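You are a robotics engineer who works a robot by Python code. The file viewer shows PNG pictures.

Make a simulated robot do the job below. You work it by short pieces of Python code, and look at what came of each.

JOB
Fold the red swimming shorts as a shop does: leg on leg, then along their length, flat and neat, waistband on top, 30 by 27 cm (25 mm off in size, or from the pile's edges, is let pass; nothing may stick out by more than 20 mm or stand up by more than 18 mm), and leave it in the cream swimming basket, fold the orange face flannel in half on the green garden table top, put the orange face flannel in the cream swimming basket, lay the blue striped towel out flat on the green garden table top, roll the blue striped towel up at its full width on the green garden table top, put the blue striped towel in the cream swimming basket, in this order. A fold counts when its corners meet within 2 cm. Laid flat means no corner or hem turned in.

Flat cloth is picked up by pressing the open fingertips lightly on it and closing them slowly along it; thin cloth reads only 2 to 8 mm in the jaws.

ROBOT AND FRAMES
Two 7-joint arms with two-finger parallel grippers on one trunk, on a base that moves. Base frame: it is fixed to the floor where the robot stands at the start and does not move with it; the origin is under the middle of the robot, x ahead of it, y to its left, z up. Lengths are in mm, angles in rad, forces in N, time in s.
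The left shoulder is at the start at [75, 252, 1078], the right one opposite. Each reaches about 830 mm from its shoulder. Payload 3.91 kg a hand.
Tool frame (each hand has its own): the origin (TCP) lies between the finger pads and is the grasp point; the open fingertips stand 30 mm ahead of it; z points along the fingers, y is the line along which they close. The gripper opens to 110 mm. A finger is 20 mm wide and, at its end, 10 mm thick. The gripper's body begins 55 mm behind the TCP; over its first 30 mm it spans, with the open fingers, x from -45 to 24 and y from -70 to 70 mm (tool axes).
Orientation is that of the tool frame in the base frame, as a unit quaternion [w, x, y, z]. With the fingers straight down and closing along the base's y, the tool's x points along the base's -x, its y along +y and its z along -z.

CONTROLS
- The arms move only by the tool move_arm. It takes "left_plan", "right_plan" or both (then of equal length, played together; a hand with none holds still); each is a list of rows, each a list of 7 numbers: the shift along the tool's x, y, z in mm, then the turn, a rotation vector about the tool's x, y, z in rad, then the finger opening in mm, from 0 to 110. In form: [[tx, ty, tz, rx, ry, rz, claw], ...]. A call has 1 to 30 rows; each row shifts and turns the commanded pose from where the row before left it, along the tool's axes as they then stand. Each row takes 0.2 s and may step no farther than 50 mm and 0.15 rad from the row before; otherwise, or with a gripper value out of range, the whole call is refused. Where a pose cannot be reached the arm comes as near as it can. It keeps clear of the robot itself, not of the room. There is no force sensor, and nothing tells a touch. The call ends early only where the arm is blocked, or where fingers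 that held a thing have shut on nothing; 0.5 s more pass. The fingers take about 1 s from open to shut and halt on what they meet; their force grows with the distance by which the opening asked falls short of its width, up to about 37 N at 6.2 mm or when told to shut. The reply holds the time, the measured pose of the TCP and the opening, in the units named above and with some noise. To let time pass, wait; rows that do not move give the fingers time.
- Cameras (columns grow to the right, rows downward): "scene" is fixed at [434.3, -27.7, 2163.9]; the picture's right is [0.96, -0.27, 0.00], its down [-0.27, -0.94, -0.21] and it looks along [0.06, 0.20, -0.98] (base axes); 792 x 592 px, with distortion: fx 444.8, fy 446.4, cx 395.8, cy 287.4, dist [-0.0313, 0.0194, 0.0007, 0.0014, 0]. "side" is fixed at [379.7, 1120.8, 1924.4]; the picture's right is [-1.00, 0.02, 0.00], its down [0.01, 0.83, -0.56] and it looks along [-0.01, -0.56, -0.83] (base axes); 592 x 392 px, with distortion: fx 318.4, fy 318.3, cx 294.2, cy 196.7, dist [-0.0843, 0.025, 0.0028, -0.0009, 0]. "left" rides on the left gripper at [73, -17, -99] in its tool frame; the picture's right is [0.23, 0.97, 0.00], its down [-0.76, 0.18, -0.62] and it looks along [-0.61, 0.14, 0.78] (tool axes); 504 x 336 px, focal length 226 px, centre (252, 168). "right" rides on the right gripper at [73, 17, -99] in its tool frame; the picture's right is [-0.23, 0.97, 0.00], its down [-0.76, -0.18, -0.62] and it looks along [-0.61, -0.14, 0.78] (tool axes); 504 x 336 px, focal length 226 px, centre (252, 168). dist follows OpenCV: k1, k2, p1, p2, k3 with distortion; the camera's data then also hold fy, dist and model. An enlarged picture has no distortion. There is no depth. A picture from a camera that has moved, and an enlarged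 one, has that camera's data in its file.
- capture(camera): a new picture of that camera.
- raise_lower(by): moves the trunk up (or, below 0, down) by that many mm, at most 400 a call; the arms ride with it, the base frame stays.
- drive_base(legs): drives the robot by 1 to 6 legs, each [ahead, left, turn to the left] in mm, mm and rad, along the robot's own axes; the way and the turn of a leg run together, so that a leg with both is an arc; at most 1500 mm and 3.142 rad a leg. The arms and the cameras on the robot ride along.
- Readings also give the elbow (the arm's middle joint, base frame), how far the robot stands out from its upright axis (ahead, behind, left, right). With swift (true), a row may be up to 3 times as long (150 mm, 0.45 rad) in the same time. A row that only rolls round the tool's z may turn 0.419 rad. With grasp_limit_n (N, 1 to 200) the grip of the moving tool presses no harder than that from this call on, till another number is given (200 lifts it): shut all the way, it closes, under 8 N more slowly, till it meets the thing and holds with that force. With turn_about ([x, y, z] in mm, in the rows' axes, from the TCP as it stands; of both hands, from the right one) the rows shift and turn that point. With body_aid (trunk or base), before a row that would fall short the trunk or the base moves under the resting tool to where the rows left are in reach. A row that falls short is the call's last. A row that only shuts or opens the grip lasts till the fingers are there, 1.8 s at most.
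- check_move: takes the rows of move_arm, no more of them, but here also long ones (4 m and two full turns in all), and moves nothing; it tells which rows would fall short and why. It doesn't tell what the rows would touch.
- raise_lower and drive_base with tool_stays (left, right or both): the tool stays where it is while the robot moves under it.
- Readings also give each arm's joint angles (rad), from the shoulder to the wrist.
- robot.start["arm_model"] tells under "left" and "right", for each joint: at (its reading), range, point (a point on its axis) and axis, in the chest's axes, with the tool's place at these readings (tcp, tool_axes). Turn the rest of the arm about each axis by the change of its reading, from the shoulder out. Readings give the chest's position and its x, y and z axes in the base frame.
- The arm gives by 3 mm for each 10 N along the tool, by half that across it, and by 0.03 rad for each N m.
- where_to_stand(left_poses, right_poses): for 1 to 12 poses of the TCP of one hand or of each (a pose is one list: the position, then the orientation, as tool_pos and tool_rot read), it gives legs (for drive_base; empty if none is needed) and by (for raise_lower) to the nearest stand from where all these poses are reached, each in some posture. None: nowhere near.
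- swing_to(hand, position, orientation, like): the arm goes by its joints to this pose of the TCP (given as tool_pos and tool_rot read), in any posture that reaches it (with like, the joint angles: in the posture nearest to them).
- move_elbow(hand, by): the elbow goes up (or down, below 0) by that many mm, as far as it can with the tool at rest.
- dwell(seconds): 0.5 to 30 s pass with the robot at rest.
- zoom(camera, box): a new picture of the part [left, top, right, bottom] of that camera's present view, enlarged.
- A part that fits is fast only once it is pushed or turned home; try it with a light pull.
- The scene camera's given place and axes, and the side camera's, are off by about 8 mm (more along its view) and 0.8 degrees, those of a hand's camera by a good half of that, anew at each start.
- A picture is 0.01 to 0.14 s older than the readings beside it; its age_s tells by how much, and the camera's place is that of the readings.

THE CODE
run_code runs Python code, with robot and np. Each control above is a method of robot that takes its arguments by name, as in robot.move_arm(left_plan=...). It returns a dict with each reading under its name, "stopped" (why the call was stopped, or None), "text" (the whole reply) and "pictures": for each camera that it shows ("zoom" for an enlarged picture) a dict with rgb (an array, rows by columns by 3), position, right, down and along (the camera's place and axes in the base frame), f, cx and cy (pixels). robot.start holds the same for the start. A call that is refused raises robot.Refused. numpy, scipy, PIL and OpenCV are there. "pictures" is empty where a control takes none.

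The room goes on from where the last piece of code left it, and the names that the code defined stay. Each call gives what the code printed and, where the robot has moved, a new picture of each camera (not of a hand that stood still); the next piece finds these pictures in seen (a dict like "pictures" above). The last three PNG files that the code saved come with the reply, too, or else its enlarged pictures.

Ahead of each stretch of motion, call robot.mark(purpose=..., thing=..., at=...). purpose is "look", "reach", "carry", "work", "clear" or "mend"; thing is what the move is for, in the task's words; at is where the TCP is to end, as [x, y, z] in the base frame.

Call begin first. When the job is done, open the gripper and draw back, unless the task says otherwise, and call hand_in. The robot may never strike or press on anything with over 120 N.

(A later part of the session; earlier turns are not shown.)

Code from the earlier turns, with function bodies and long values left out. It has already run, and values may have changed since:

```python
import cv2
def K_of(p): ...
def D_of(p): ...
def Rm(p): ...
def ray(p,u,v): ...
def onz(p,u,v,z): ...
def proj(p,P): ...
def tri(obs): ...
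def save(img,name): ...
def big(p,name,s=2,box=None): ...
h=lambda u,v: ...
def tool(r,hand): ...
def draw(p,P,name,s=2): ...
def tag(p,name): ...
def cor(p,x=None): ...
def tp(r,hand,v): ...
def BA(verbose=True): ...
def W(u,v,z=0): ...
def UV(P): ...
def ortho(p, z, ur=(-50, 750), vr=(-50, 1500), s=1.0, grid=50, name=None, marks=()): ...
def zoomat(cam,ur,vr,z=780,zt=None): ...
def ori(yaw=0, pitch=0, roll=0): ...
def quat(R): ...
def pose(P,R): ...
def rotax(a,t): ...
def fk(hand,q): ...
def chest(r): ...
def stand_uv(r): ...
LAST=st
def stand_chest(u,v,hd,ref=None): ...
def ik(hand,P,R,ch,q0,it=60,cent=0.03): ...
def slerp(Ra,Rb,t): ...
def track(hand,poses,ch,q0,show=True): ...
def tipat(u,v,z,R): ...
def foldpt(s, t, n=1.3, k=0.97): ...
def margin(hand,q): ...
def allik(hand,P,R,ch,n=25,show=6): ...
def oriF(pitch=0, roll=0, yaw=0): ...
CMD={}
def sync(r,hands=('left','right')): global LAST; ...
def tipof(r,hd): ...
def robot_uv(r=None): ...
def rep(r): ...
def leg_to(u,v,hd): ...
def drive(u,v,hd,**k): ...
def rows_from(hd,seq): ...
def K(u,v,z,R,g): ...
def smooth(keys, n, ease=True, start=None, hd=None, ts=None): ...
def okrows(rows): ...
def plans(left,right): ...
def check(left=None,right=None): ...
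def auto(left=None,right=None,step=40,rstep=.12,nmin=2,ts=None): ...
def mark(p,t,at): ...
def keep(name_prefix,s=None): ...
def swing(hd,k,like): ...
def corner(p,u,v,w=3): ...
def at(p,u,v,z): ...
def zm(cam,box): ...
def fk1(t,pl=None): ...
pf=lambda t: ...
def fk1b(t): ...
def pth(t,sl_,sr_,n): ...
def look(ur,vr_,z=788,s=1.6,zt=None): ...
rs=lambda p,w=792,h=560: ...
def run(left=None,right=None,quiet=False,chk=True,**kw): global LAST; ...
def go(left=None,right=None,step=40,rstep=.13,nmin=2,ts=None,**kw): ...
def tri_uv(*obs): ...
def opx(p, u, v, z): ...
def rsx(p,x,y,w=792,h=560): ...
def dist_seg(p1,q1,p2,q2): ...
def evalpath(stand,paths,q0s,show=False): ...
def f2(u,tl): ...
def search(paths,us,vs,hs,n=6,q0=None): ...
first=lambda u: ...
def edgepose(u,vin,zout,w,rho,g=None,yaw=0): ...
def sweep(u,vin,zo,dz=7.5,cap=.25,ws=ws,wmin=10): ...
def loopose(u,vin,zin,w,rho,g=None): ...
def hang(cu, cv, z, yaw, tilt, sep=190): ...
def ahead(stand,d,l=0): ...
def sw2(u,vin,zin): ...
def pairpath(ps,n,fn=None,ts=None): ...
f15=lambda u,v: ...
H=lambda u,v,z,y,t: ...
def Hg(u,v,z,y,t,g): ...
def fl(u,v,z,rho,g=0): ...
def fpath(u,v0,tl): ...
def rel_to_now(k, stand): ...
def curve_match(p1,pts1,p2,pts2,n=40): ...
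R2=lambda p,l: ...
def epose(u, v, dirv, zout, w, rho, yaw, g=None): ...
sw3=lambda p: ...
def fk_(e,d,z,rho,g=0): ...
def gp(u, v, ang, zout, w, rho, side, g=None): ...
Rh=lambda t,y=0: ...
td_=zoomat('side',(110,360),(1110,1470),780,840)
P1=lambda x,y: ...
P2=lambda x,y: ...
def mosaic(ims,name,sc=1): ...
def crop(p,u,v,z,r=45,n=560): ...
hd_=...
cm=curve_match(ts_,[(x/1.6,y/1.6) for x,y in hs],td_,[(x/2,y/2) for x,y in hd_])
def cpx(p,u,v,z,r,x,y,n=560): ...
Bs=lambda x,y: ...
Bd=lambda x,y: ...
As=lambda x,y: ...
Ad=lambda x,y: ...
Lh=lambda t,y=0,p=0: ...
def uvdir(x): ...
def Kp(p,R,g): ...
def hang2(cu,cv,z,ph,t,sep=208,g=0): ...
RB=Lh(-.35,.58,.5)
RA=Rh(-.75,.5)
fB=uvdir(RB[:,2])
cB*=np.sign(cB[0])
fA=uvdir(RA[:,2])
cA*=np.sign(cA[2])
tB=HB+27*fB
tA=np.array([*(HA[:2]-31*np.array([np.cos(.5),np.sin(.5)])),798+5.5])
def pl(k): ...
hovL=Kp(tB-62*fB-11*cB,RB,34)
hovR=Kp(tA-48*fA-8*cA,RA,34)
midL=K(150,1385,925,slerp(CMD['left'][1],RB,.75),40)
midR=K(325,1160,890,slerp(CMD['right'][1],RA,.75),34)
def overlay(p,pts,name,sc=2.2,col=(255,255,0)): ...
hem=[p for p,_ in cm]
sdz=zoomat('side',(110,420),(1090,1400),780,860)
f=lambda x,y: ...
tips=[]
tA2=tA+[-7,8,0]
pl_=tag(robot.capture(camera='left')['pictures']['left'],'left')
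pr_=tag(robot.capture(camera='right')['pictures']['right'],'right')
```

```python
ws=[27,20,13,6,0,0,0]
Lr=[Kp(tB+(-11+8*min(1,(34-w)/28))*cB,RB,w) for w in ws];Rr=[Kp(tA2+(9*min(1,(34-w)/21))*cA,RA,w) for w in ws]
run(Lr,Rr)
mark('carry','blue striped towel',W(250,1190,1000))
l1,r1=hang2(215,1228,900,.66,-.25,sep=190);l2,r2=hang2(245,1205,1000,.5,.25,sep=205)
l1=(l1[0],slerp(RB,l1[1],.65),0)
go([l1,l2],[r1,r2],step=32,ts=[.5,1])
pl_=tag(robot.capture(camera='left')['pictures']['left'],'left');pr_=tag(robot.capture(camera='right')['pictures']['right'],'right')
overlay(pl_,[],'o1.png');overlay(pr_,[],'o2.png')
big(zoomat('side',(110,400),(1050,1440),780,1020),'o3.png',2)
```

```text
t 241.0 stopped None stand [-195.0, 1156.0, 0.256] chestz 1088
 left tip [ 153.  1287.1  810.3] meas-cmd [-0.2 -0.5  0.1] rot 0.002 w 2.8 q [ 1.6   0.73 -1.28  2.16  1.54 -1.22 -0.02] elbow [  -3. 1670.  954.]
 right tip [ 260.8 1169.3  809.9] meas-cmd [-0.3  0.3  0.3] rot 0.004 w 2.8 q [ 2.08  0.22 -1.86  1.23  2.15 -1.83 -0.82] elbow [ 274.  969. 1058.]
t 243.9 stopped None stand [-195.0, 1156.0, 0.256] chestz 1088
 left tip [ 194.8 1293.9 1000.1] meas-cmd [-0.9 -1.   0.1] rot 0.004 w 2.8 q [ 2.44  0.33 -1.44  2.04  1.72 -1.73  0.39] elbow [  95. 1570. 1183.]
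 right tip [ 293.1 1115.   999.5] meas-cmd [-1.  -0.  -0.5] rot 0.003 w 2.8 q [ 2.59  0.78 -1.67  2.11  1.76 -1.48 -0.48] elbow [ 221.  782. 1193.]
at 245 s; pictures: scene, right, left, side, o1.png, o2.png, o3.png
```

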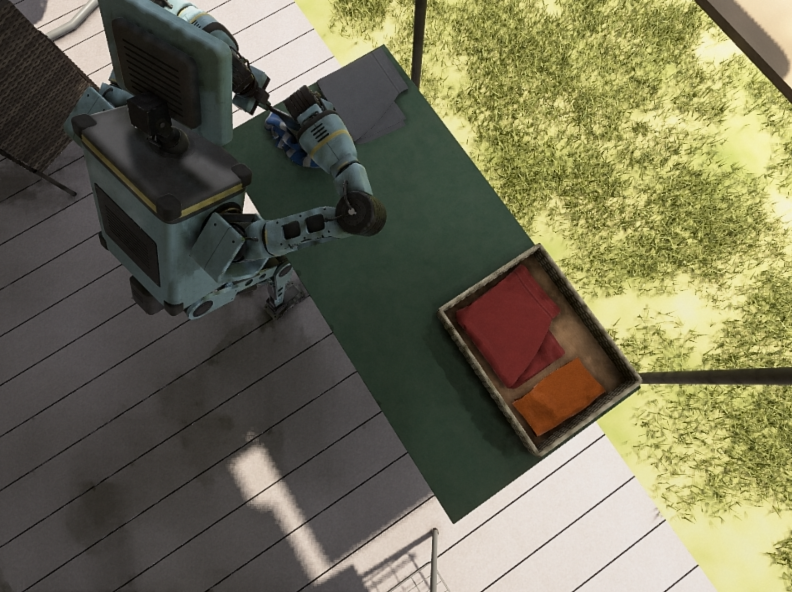

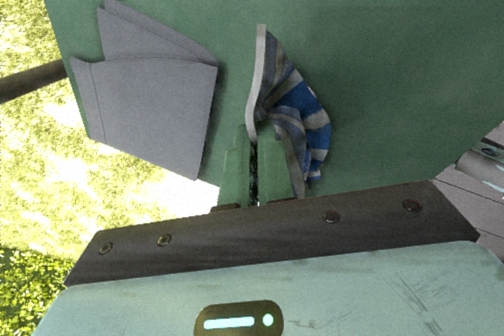

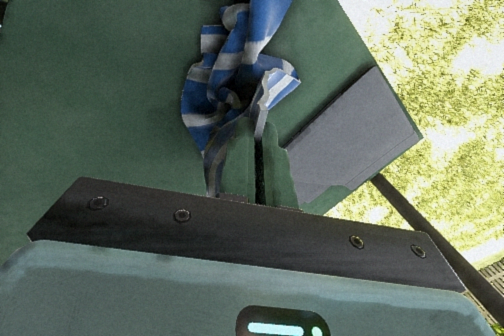

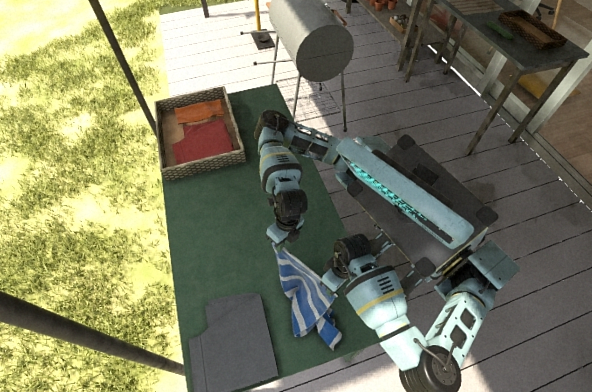

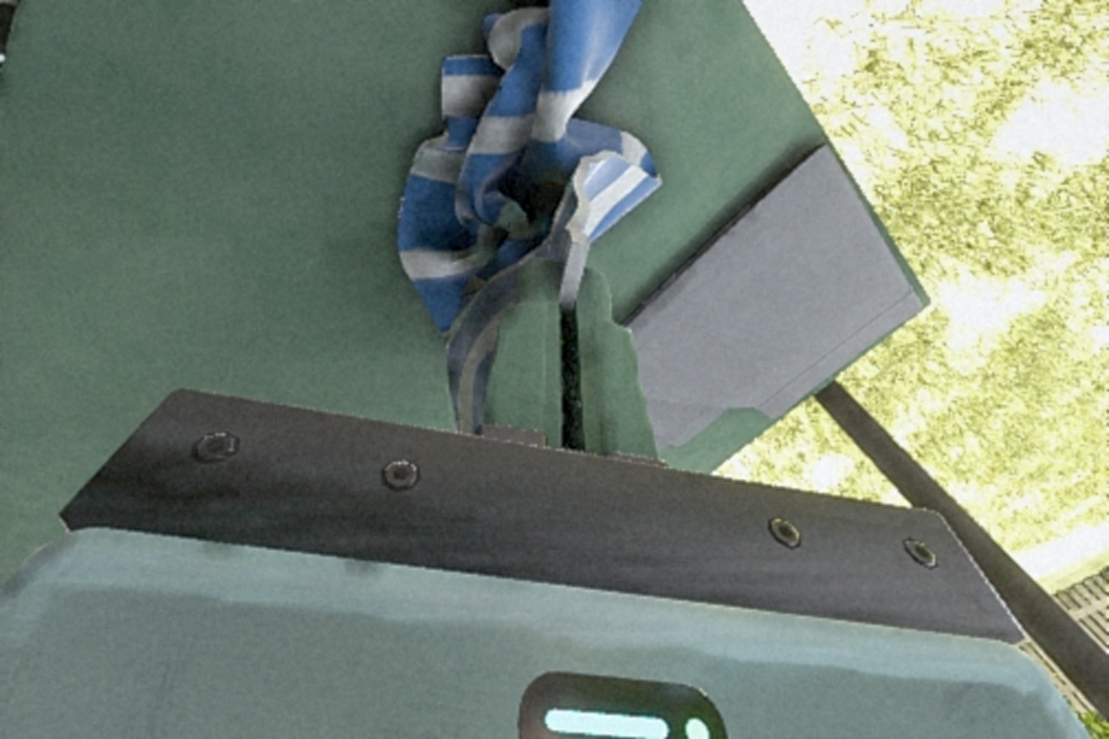

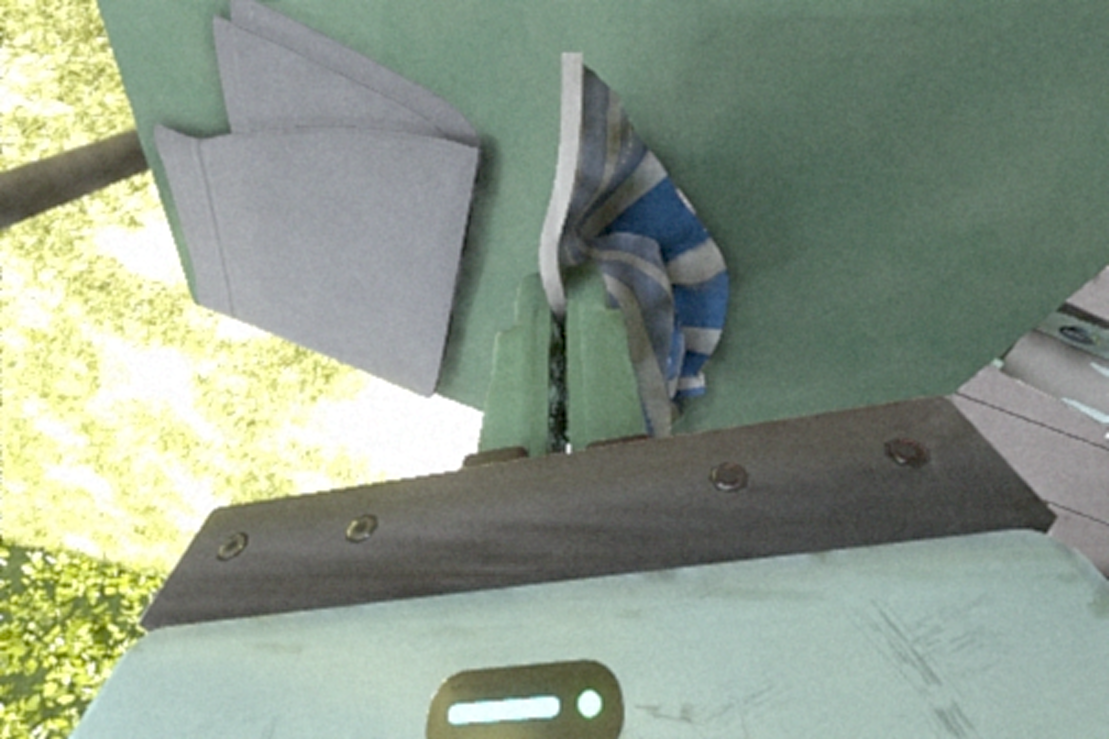

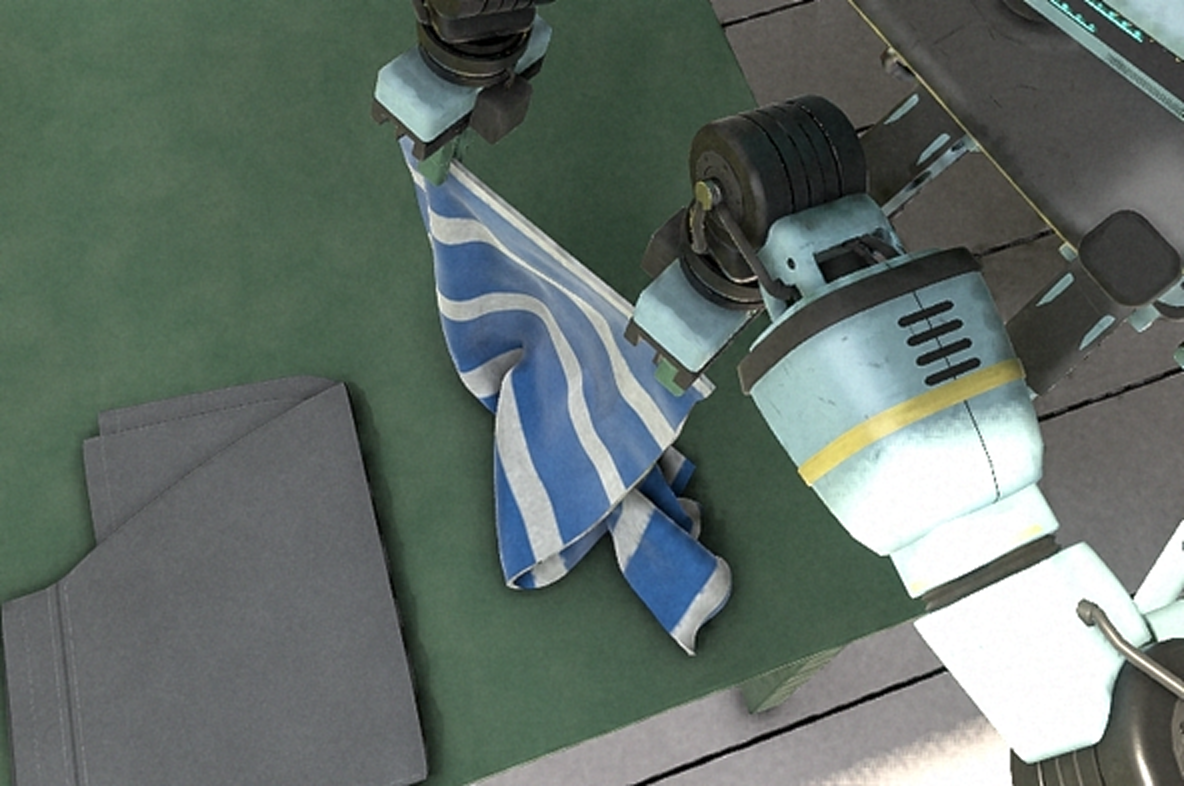

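```python
SEP=204
def h2(cu,cv,z,ph,t,sep=None,g=0): return hang2(cu,cv,z,ph,t,sep or SEP,g)
def tryp(ps,n=24):
    Lr,Rr=pairpath(ps,n,fn=h2);k=plans(Lr,Rr);t=robot.check_move(**k)['text'];print(ps[-1],[round(max(np.linalg.norm(r[:3]) for r in v)) for v in k.values()],t[:400]);return Lr,Rr
p0=[245,1205,1000,.5,.25]
for e_ in ([[275,1190,1110,.38,.6],[320,1170,1230,.27,.9]],[[285,1170,1110,.38,.55],[350,1120,1230,.25,.85],[400,1080,1320,.2,1.05]],[[275,1190,1110,.38,.6],[320,1170,1230,.27,.9],[350,1160,1320,.26,1.05]]):
    tryp([p0]+e_)
```

```text
[320, 1170, 1230, 0.27, 0.9] [13, 13] every row is in reach
[400, 1080, 1320, 0.2, 1.05] [21, 19] left hand would fall short: row 21, 22, 23, 24 (row 21: the arm would meet the robot's body; short by 11.0 mm and 0.017 rad; the last pose is in reach with the trunk moved by 50.0 mm; with body_aid the robot looks for a place from which the rows are in reach)
[350, 1160, 1320, 0.26, 1.05] [18, 17] left hand would fall short: row 17, 18, 19, 20, 21, 22, 23, 24 (row 17: the arm would meet the robot's body; short by 11.0 mm and 0.017 rad; the last pose is in reach with the trunk moved by 50.0 mm; with body_aid the robot looks for a place from which the rows are in reach)
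at 245 s; pictures: scene, side
```

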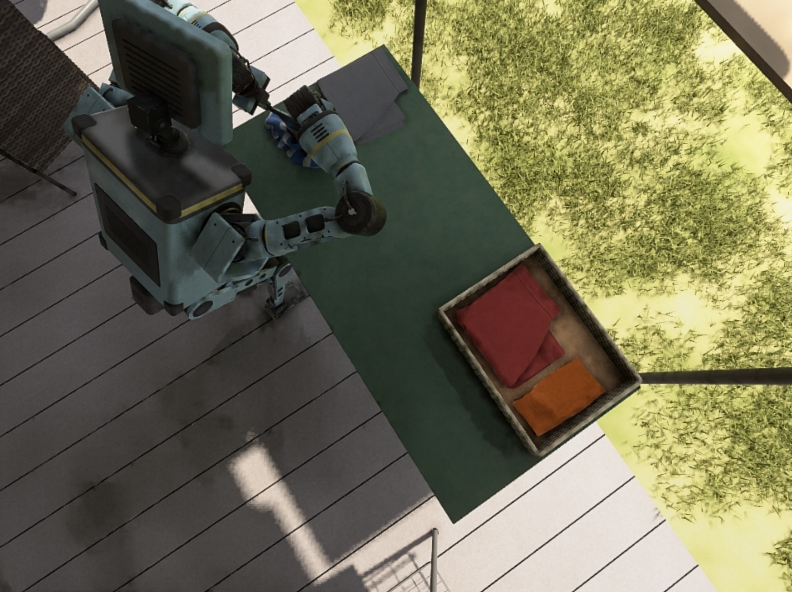

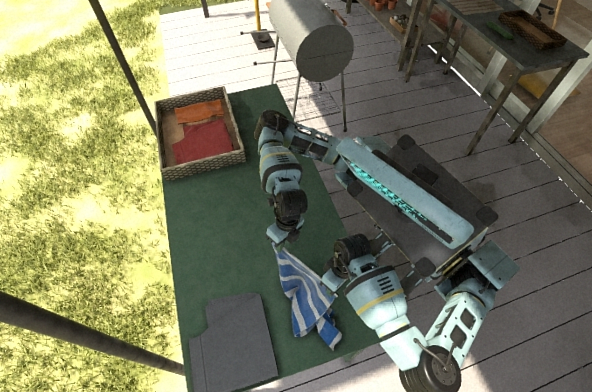

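```python
mark('carry','blue striped towel',W(305,1180,1330))
Lr,Rr=pairpath([p0,[275,1190,1100,.38,.55],[305,1180,1190,.26,.82]],10,fn=h2);run(Lr,Rr)
r=robot.raise_lower(by=130);sync(r);rep(r);print(r['chest axes'],r['trunk travel left (down, up)'])
pl_=tag(robot.capture(camera='left')['pictures']['left'],'left');pr_=tag(robot.capture(camera='right')['pictures']['right'],'right')
mosaic([pl_['rgb'],pr_['rgb']],'o1.png',1.3)
big(zoomat('scene',(200,420),(1000,1380),780,1320),'o2.png',1.4)
big(zoomat('side',(200,420),(1000,1380),780,1320),'o3.png',2)
```

```text
t 247.5 stopped None stand [-195.0, 1156.0, 0.256] chestz 1088
 left tip [ 277.7 1278.2 1190.5] meas-cmd [-1.  -0.2  0.6] rot 0.006 w 2.8 q [ 2.76  0.25 -1.39  1.82  1.44 -1.75 -0.02] elbow [  57. 1533. 1280.]
 right tip [ 330.8 1081.3 1190.4] meas-cmd [-0.4 -0.2  0.4] rot 0.004 w 2.8 q [ 2.73  0.85 -1.34  2.11  1.49 -1.69 -0.33] elbow [ 188.  754. 1222.]
t 249.9 stopped None stand [-195.0, 1156.0, 0.256] chestz 1223
 left tip [ 279.9 1279.1 1318.8] meas-cmd [0. 0. 0.] rot 0.000 w 2.8 q [ 2.22  0.18 -1.16  1.74  1.15 -1.94 -0.18] elbow [  70. 1514. 1345.]
 right tip [ 332.9 1081.7 1317.9] meas-cmd [0. 0. 0.] rot 0.000 w 2.8 q [ 2.1   0.72 -0.98  2.03  1.25 -1.9  -0.45] elbow [ 203.  788. 1294.]
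[[0.8105, 0.508, -0.2917], [-0.531, 0.8473, 0.0], [0.2472, 0.1549, 0.9565]] [-472.0, 43.0]
at 253 s; pictures: scene, right, left, side, o1.png, o2.png, o3.png
```

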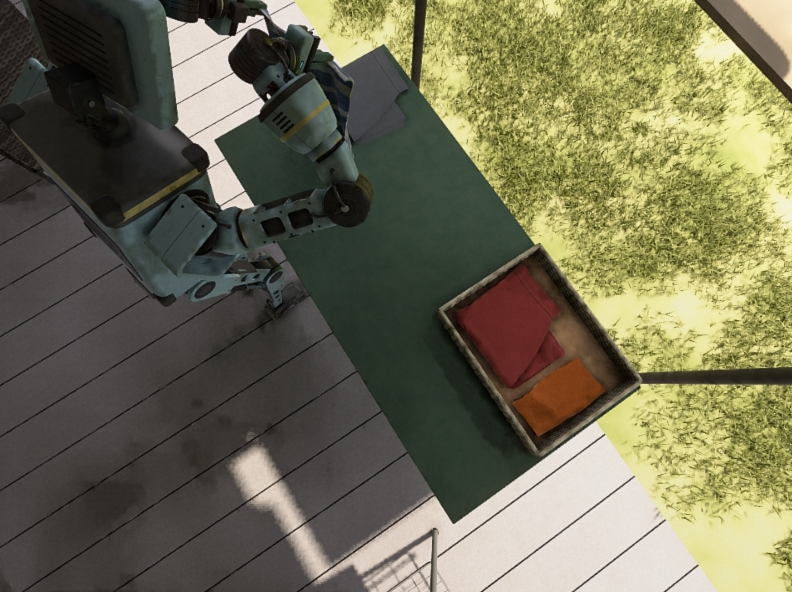

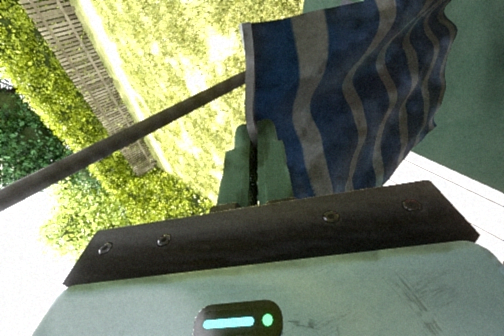

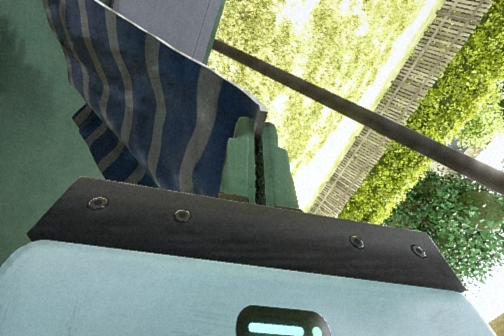

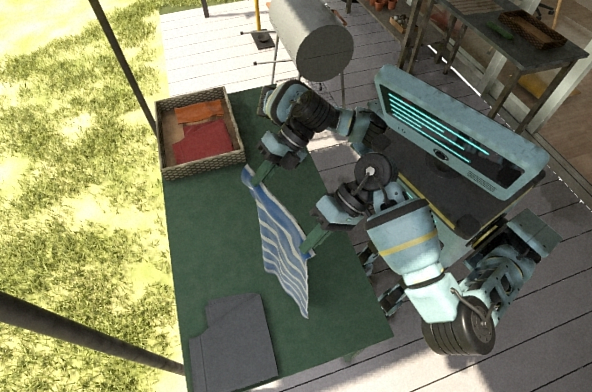

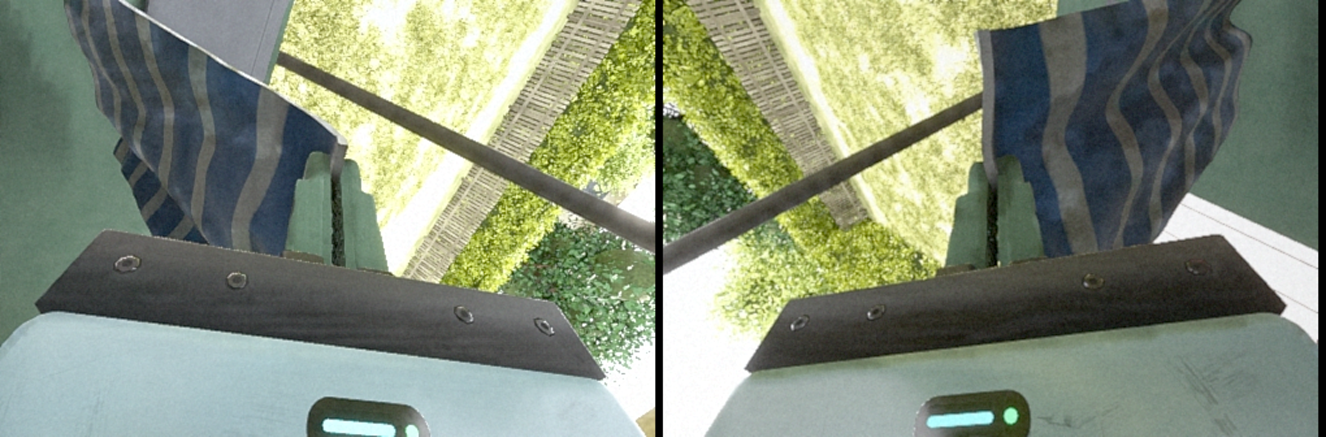

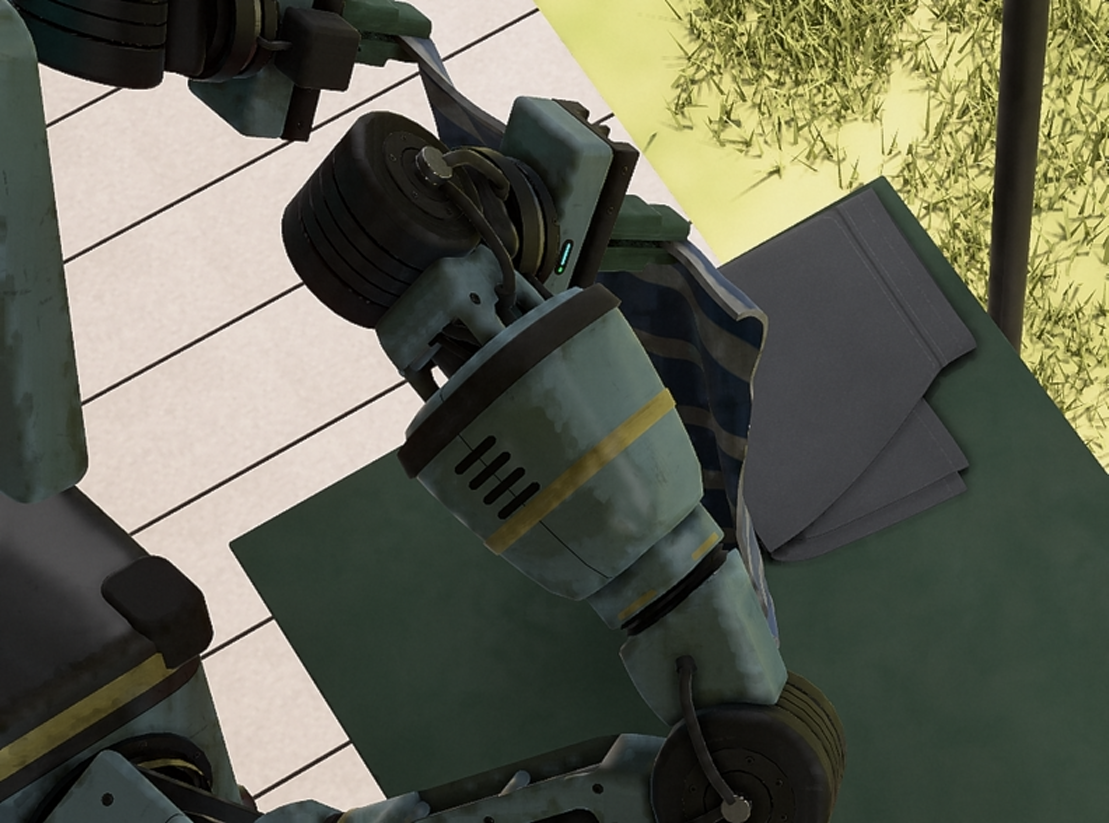

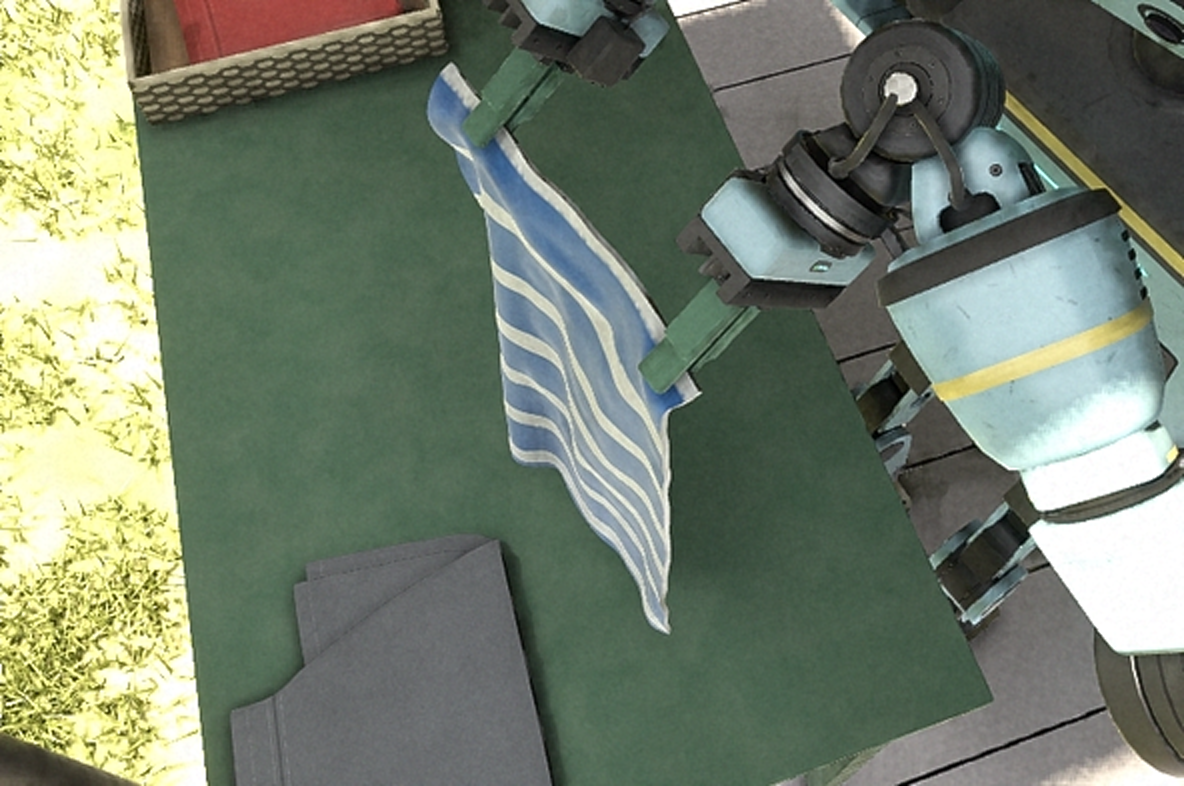

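```python
zs=zoomat('scene',(200,420),(1000,1380),780,1320);zd=zoomat('side',(200,420),(1000,1380),780,1320)
print('bottom right',tri_uv((zs,778/1.4,645/1.4),(zd,515/2,460/2)),'top right',tri_uv((zs,757/1.4,310/1.4),(zd,452/2,63/2)))
for z in (800,820,840): print(z,at(zd,515/2,460/2,z),at(zd,669/2,632/2,z))
print('chest',UV(np.array(LAST['chest position'])))
Q0={hd:np.array(LAST[hd+'_joint angles']) for hd in('left','right')}
for A_ in (380,430,480,530):
    ps=[h2(A_,0,1000,0,.5,150)]+[h2(A_+dx,0,810,0,t,150) for dx,t in((0,.75),(10,.3),(20,-.3),(30,-.8))]
    print(A_,evalpath((0,0,0),{'left':[p[0] for p in ps],'right':[p[1] for p in ps]},Q0,show=A_==430))
for A_ in (700,750,800):
    ps=[h2(600,0,1318,0,.95),h2(A_,0,1300,0,1.15),h2(A_-150,0,1150,0,.9),h2(A_-300,0,1000,0,.8)]
    print(A_,evalpath((0,0,0),{'left':[p[0] for p in ps],'right':[p[1] for p in ps]},Q0,show=A_==750))
```

```text
bottom right (array([ 359.2, 1090.1,  783.2]), [1.3, 1.3]) top right (array([ 341.2, 1010. , 1319.8]), [5.7, 5.7])
800 [ 360.7 1096.2  800. ] [ 266.8 1301.6  800. ]
820 [ 360.9 1104.   820. ] [ 268.7 1305.7  820. ]
840 [ 361.2 1111.7  840. ] [ 270.6 1309.8  840. ]
chest [-174.28175848 1158.66433841 1222.7       ]
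380 (np.float64(0.13), np.float64(0.3), 150, 141)
left [ 416.   75. 1026.] [ 1.85  0.5  -1.63  2.24  1.02 -1.61  0.17] err 0 m 0.27 elb [315. 386.  82.] wr [299.  79.  60.]
left [410.  75. 832.] [ 1.47  0.42 -2.01  2.05  0.22 -1.5   0.4 ] err 0 m 0.47 elb [333. 362. -43.] wr [ 321.   78. -165.]
left [431.  75. 839.] [ 1.57  0.44 -1.85  1.89  0.86 -1.29  0.06] err 0 m 0.63 elb [333. 369.  -8.] wr [397.  79. -91.]
left [459.  75. 839.] [ 1.57  0.3  -1.73  1.32  1.62 -1.42 -0.55] err 0 m 0.59 elb [347. 322.  -4.] wr [531.  79. -50.]
left [482.  75. 831.] [ 1.51 -0.19 -2.19  0.2   2.34 -1.86 -1.2 ] err 8 m -0.05 elb [341. 166. -36.] wr [636.  82. -72.]
right [ 416.  -75. 1026.] [ 1.86  0.48 -1.65  2.22  1.03 -1.6   0.18] err 0 m 0.29 elb [ 317. -379.   86.] wr [299. -72.  60.]
right [410. -75. 832.] [ 1.49  0.39 -2.03  2.03  0.24 -1.5   0.42] err 0 m 0.48 elb [ 336. -353.  -39.] wr [ 321.  -72. -165.]
right [431. -75. 839.] [ 1.58  0.42 -1.86  1.87  0.87 -1.28  0.07] err 0 m 0.64 elb [ 336. -361.   -4.] wr [398. -71. -90.]
right [459. -75. 839.] [ 1.58  0.28 -1.74  1.31  1.63 -1.41 -0.55] err 0 m 0.59 elb [ 348. -315.   -2.] wr [532. -71. -49.]
right [482. -75. 831.] [ 1.51 -0.2  -2.18  0.2   2.33 -1.85 -1.19] err 10 m -0.05 elb [ 340. -161.  -36.] wr [634. -75. -71.]
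430 (np.float64(-0.05), np.float64(12.2), 150, 189)
480 (np.float64(-0.06), np.float64(51.6), 150, 227)
530 (np.float64(-0.06), np.float64(91.4), 150, 234)
700 (np.float64(0.02), np.float64(5.2), 201, 122)
left [ 576.  102. 1335.] [ 2.21  0.47 -1.31  1.7   1.04 -1.6  -0.42] err 0 m 0.40 elb [264. 376. 191.] wr [317. 106. 330.]
left [ 723.  102. 1312.] [ 2.09  0.32 -1.39  1.24  0.76 -1.18 -0.57] err 0 m 0.72 elb [300. 328. 166.] wr [456. 106. 314.]
left [ 577.  102. 1169.] [ 1.93  0.54 -1.44  1.91  0.8  -1.51 -0.23] err 0 m 0.50 elb [300. 398. 110.] wr [370. 106. 180.]
left [ 428.  102. 1021.] [ 1.9   0.56 -1.85  2.37  0.64 -1.61  0.32] err 0 m 0.15 elb [304. 403.  89.] wr [280. 105.  13.]
right [ 576. -102. 1335.] [ 2.21  0.45 -1.31  1.69  1.03 -1.6  -0.41] err 0 m 0.40 elb [ 266. -370.  193.] wr [318. -98. 330.]
right [ 723. -102. 1312.] [ 2.09  0.29 -1.39  1.22  0.75 -1.18 -0.57] err 0 m 0.70 elb [ 301. -320.  167.] wr [457. -98. 314.]
right [ 577. -102. 1169.] [ 1.93  0.52 -1.44  1.89  0.8  -1.51 -0.23] err 0 m 0.49 elb [ 303. -391.  111.] wr [370. -98. 180.]
right [ 428. -102. 1021.] [ 1.91  0.53 -1.85  2.35  0.65 -1.61  0.33] err 0 m 0.16 elb [ 308. -395.   92.] wr [280. -98.  13.]
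750 (np.float64(0.15), np.float64(0.5), 203, 170)
800 (np.float64(0.3), np.float64(0.2), 204, 189)
at 253 s; pictures: 423_zoom.png, 424_zoom.png
```

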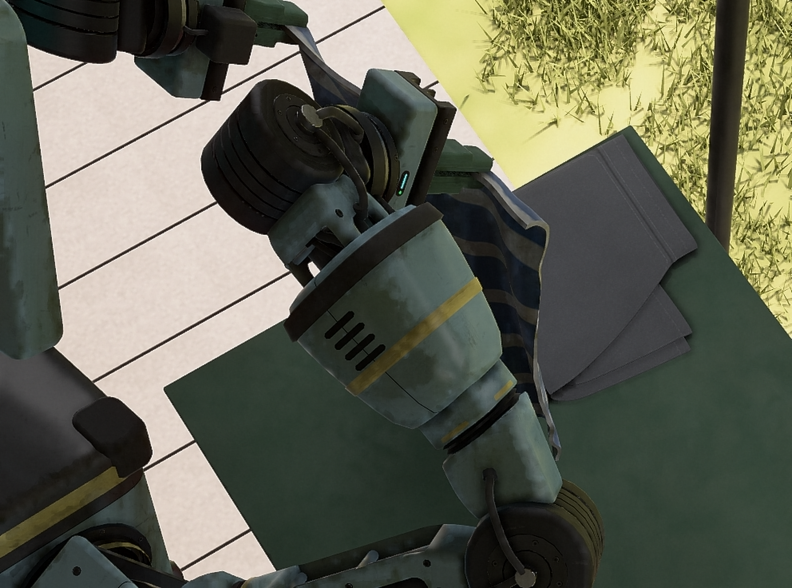

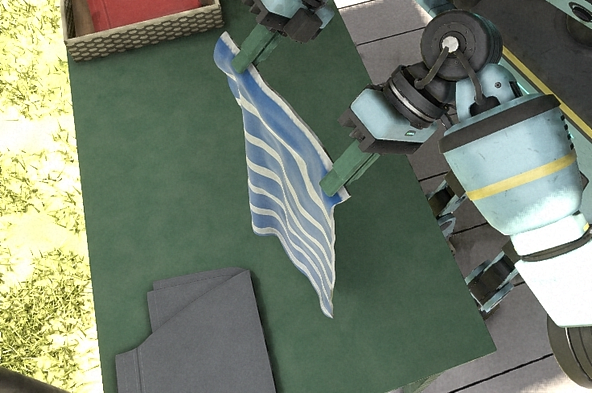

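```python
zr=tag(robot.zoom(camera='right',box=[350,0,504,170])['pictures']['zoom'],'right');zl=tag(robot.zoom(camera='left',box=[20,0,200,200])['pictures']['zoom'],'left')
def epi(p_from,x,y,zs_):
    return [at(p_from,x,y,z) for z in zs_]
Z=[783,803,823,843,863]
pts=epi(zd,669/2,632/2,Z)+epi(zd,515/2,460/2,Z)
overlay(zr,pts,'o1.png',2);overlay(zl,pts,'o2.png',2)
z3=zm('side',[235,225,330,330]);overlay(z3,[],'o3.png',2)
```

```text
at 253 s; pictures: o1.png, o2.png, o3.png
```

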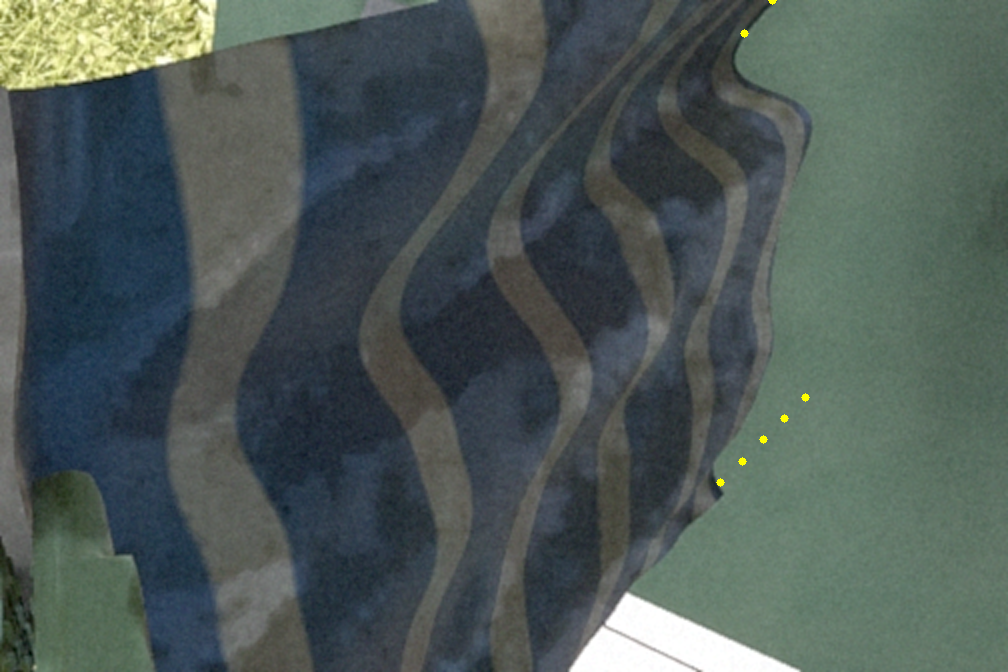

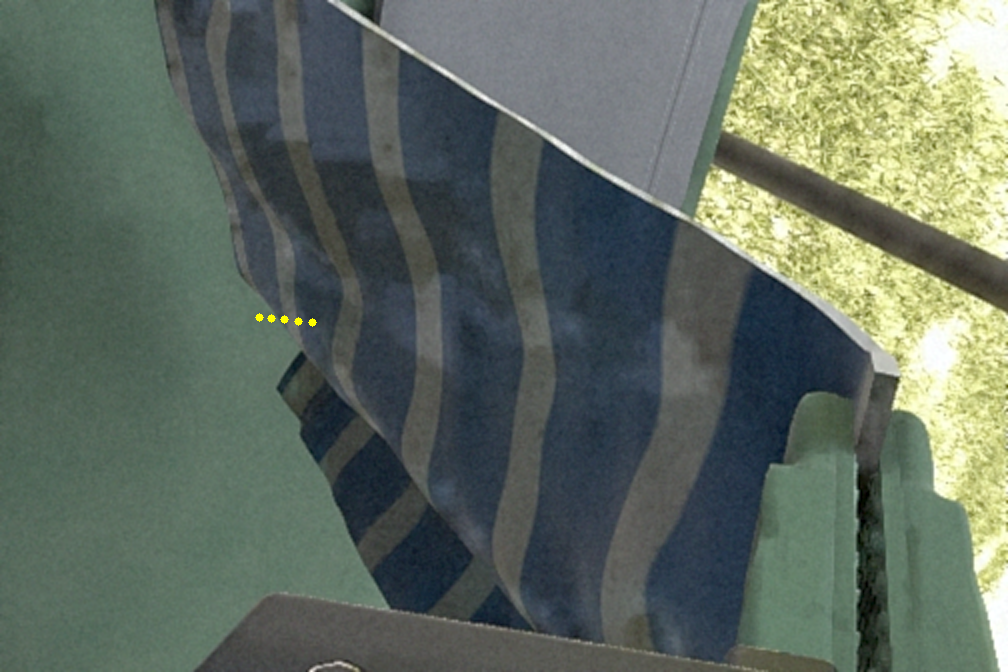

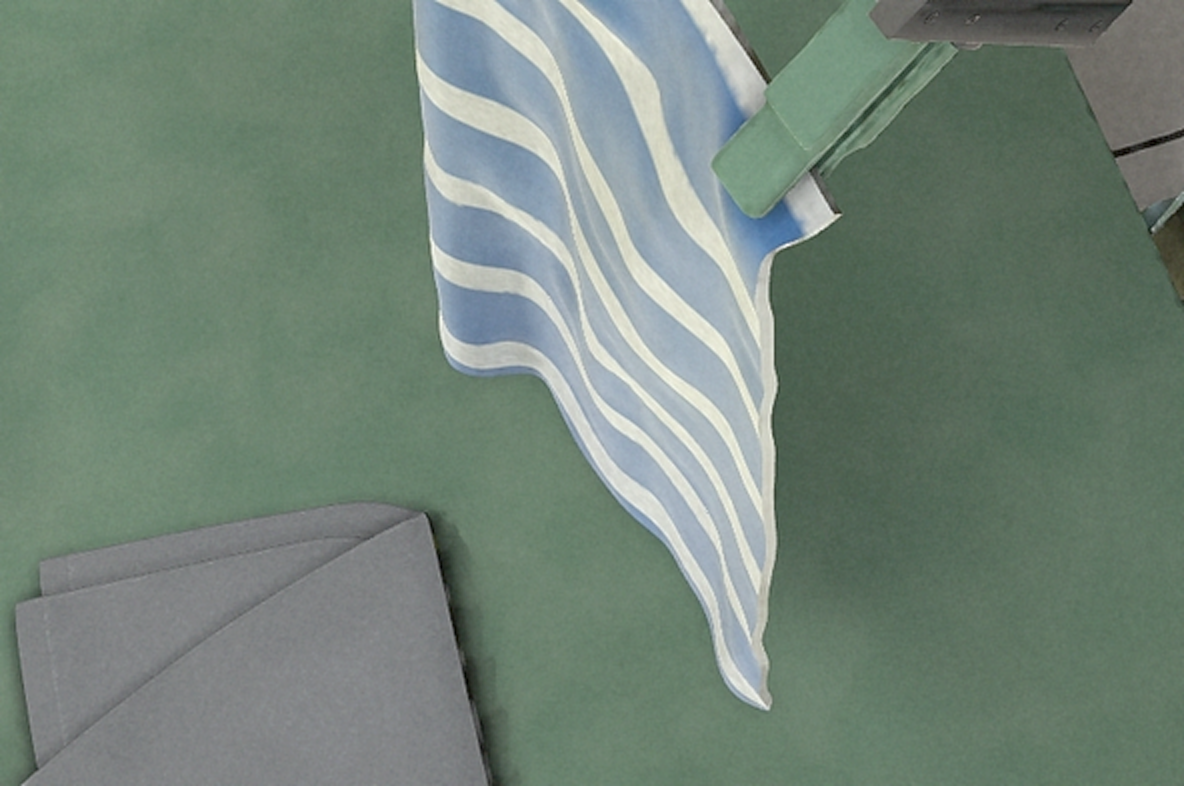

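```python
for z in (855,865,875): print(at(zl,278/2,388/2,z),at(zs,778/1.4,645/1.4,z),at(zd,515/2,460/2,z),at(zd,669/2,632/2,z))
print([at(zr,x/2,y/2,865) for x,y in [(724,495),(765,380),(775,240),(812,125),(735,70),(770,5)]])
print([at(z3,x/2,y/2,865) for x,y in [(770,710),(718,660),(670,545),(610,485),(545,380),(455,370)]])
for A_ in (800,850):
    ps=[h2(600,0,1318,0,.95),h2(A_,0,1260,0,1.2),h2(A_-150,0,1100,0,.9),h2(A_-300,0,950,0,.8),h2(A_-420,0,800,0,.7)]
    print(A_,evalpath((0,0,0),{'left':[p[0] for p in ps],'right':[p[1] for p in ps]},Q0,show=True))
```

```text
[ 349.6 1070.3  855. ] [ 343.3 1055.4  855. ] [ 361.4 1117.5  855. ] [ 272.  1312.9  855. ]
[ 346.1 1075.   865. ] [ 341.2 1050.6  865. ] [ 361.5 1121.4  865. ] [ 273.  1314.9  865. ]
[ 342.5 1079.6  875. ] [ 339.2 1045.7  875. ] [ 361.6 1125.3  875. ] [ 273.9 1317.   875. ]
[array([ 267.4, 1319.3,  865. ]), array([ 281.7, 1254.4,  865. ]), array([ 310. , 1193.3,  865. ]), array([ 320.4, 1147.4,  865. ]), array([ 357.6, 1133.4,  865. ]), array([ 356.5, 1109.8,  865. ])]
[array([ 275.8, 1317.8,  865. ]), array([ 290.7, 1291. ,  865. ]), array([ 295.6, 1237. ,  865. ]), array([ 313.4, 1202.6,  865. ]), array([ 328. , 1145.9,  865. ]), array([ 367. , 1128.1,  865. ])]
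left [ 576.  102. 1335.] [ 2.21  0.47 -1.31  1.7   1.04 -1.6  -0.42] err 0 m 0.40 elb [264. 376. 191.] wr [317. 106. 330.]
left [ 772.  102. 1271.] [ 2.01  0.24 -1.42  1.03  0.67 -1.   -0.57] err 0 m 0.64 elb [317. 302. 145.] wr [514. 106. 279.]
left [ 627.  102. 1119.] [ 1.84  0.5  -1.47  1.73  0.7  -1.37 -0.28] err 0 m 0.64 elb [315. 384.  83.] wr [432. 106. 146.]
left [478. 102. 971.] [ 1.58  0.59 -1.65  2.16  0.44 -1.55  0.06] err 0 m 0.35 elb [313. 412.   1.] wr [342. 105. -21.]
left [361. 102. 823.] [ 1.26  0.55 -1.88  2.18  0.09 -1.58  0.26] err 0 m 0.33 elb [ 301.  403. -101.] wr [ 282.  105. -180.]
right [ 576. -102. 1335.] [ 2.21  0.45 -1.31  1.69  1.03 -1.6  -0.41] err 0 m 0.40 elb [ 266. -370.  193.] wr [318. -98. 330.]
right [ 772. -102. 1271.] [ 2.01  0.21 -1.42  1.01  0.66 -0.99 -0.57] err 0 m 0.62 elb [ 318. -294.  146.] wr [515. -98. 279.]
right [ 627. -102. 1119.] [ 1.84  0.47 -1.47  1.72  0.7  -1.37 -0.28] err 0 m 0.64 elb [ 318. -377.   84.] wr [433. -98. 147.]
right [ 478. -102.  971.] [ 1.58  0.57 -1.65  2.15  0.44 -1.55  0.07] err 0 m 0.36 elb [ 317. -405.    1.] wr [342. -98. -21.]
right [ 361. -102.  823.] [ 1.26  0.53 -1.88  2.17  0.1  -1.59  0.27] err 0 m 0.34 elb [ 304. -396. -101.] wr [ 282.  -99. -180.]
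800 (np.float64(0.33), np.float64(0.2), 204, 172)
left [ 576.  102. 1335.] [ 2.21  0.47 -1.31  1.7   1.04 -1.6  -0.42] err 0 m 0.40 elb [264. 376. 191.] wr [317. 106. 330.]
left [ 822.  102. 1271.] [ 2.02  0.02 -1.39  0.53  0.77 -0.79 -0.81] err 1 m 0.28 elb [318. 229. 150.] wr [562. 107. 293.]
left [ 677.  102. 1119.] [ 1.83  0.42 -1.46  1.5   0.72 -1.26 -0.39] err 0 m 0.75 elb [324. 361.  85.] wr [480. 106. 161.]
left [528. 102. 971.] [ 1.59  0.57 -1.61  2.    0.48 -1.43 -0.03] err 0 m 0.52 elb [317. 405.   4.] wr [389. 106.  -6.]
left [411. 102. 823.] [ 1.28  0.56 -1.8   2.06  0.16 -1.47  0.18] err 0 m 0.45 elb [303. 404. -91.] wr [ 329.  105. -166.]
right [ 576. -102. 1335.] [ 2.21  0.45 -1.31  1.69  1.03 -1.6  -0.41] err 0 m 0.40 elb [ 266. -370.  193.] wr [318. -98. 330.]
right [ 822. -102. 1271.] [ 2.02 -0.02 -1.38  0.47  0.78 -0.77 -0.84] err 0 m 0.22 elb [ 316. -215.  150.] wr [563. -98. 294.]
right [ 677. -102. 1119.] [ 1.83  0.4  -1.46  1.49  0.72 -1.26 -0.39] err 0 m 0.75 elb [ 326. -354.   86.] wr [481. -98. 161.]
right [ 528. -102.  971.] [ 1.59  0.54 -1.61  1.98  0.48 -1.44 -0.03] err 0 m 0.53 elb [ 320. -399.    4.] wr [390. -98.  -6.]
right [ 411. -102.  823.] [ 1.29  0.54 -1.8   2.05  0.17 -1.47  0.18] err 0 m 0.46 elb [ 307. -397.  -91.] wr [ 330.  -99. -165.]
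850 (np.float64(0.22), np.float64(0.6), 204, 189)
at 253 s; pictures: none, as the robot has not moved
```

```python
S2=(-245,900,0)
mark('carry','blue striped towel',W(95,900,797))
drive(*S2)
pL,pR=tipof(LAST,'left'),tipof(LAST,'right');cc=(pL+pR)/2;ph=np.arctan2(-(pL-pR)[0],(pL-pR)[1]);print(cc,ph)
ps=[[cc[0],cc[1],cc[2],ph,.82],[450,900,1312,0,1.0],[565,900,1292,0,1.17],[582,900,1268,0,1.2],[570,900,1241,0,1.18],[538,900,1217,0,1.12],[480,900,1172,0,1.05],[400,900,1095,0,.95]]
Lr,Rr=pairpath(ps,28,fn=h2,ts=[.22,.42,.53,.62,.71,.83,1]);k=plans(Lr,Rr);print([round(max(np.linalg.norm(r[:3]) for r in v)) for v in k.values()],np.round(k['left_plan'][0],3),np.round(k['right_plan'][0],3))
print(robot.check_move(**k)['text'])
```

```text
t 256.5 stopped None stand [-243.0, 905.0, -0.003] chestz 1223
 left tip [ 241.9  905.9 1320.2] meas-cmd [0. 0. 0.] rot 0.000 w 2.8 q [ 2.22  0.18 -1.16  1.74  1.15 -1.94 -0.18] elbow [ 101. 1188. 1345.]
 right tip [ 242.6  702.4 1319.9] meas-cmd [0. 0. 0.] rot 0.000 w 2.8 q [ 2.1   0.72 -0.98  2.03  1.25 -1.9  -0.45] elbow [  44.  451. 1295.]
[ 242.26039351  804.13757723 1320.01793836] 0.0033929989778224796
[33, 33] [ 1.0828e+01  1.1910e+01  1.3537e+01 -1.1000e-02  2.0000e-03 -1.0000e-03
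  0.0000e+00] [-1.0411e+01 -1.2051e+01  1.3270e+01  1.1000e-02 -3.0000e-03 -4.0000e-03
  0.0000e+00]
every row is in reach
at 257 s; pictures: scene, right, left, side
```

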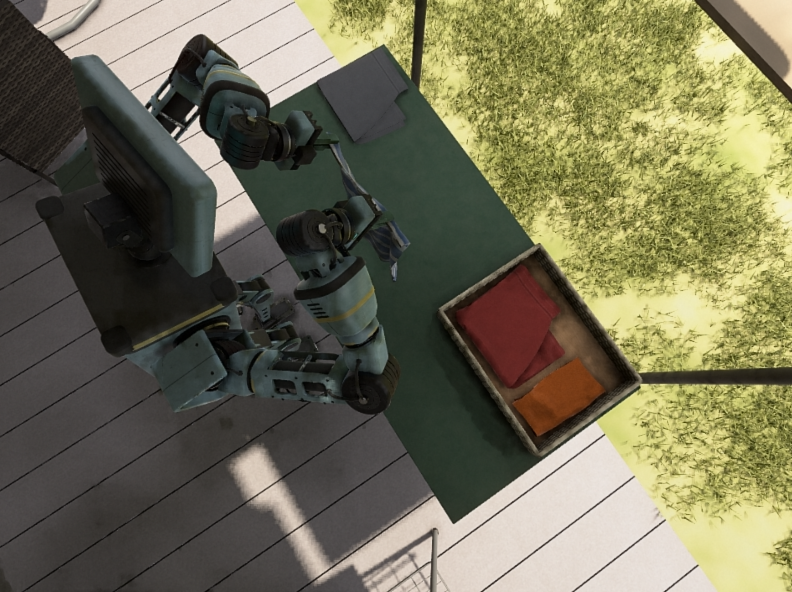

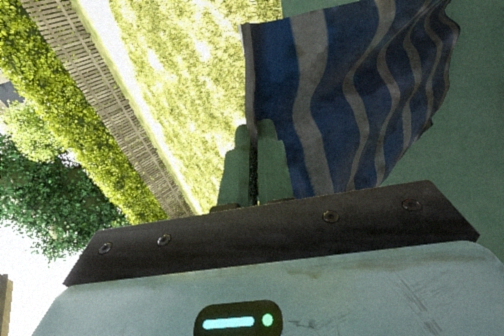

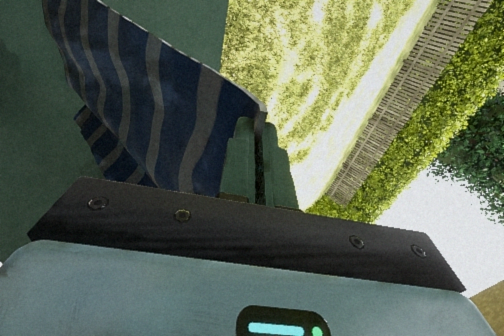

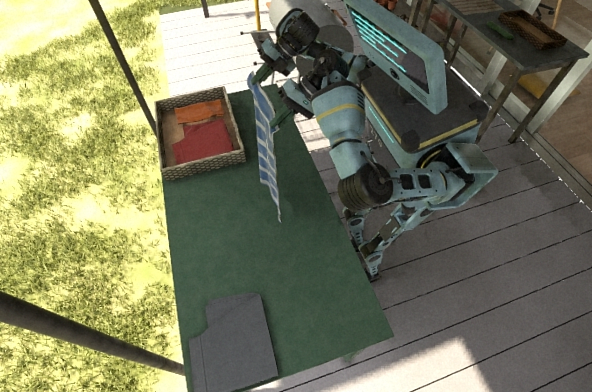

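```python
run(Lr,Rr)
zs=zoomat('scene',(330,690),(660,1100),780,900);zd=zoomat('side',(330,690),(660,1100),780,1000)
ortho(zs,783,(330,690),(660,1100),2.2,name='o1.png');big(zd,'o2.png',2)
```

```text
t 266.5 stopped None stand [-243.0, 904.0, -0.003] chestz 1222
 left tip [ 400.3 1002.8 1095.5] meas-cmd [0.3 0.7 0.5] rot 0.005 w 2.8 q [ 1.83  0.49 -1.5   1.76  0.63 -1.37 -0.23] elbow [ 102. 1287. 1207.]
 right tip [ 399.7  797.6 1095.1] meas-cmd [-0.3 -0.5  0. ] rot 0.004 w 2.8 q [ 1.76  0.51 -1.41  1.77  0.59 -1.38 -0.3 ] elbow [  93.  518. 1187.]
at 268 s; pictures: scene, right, left, side, o1.png, o2.png
```

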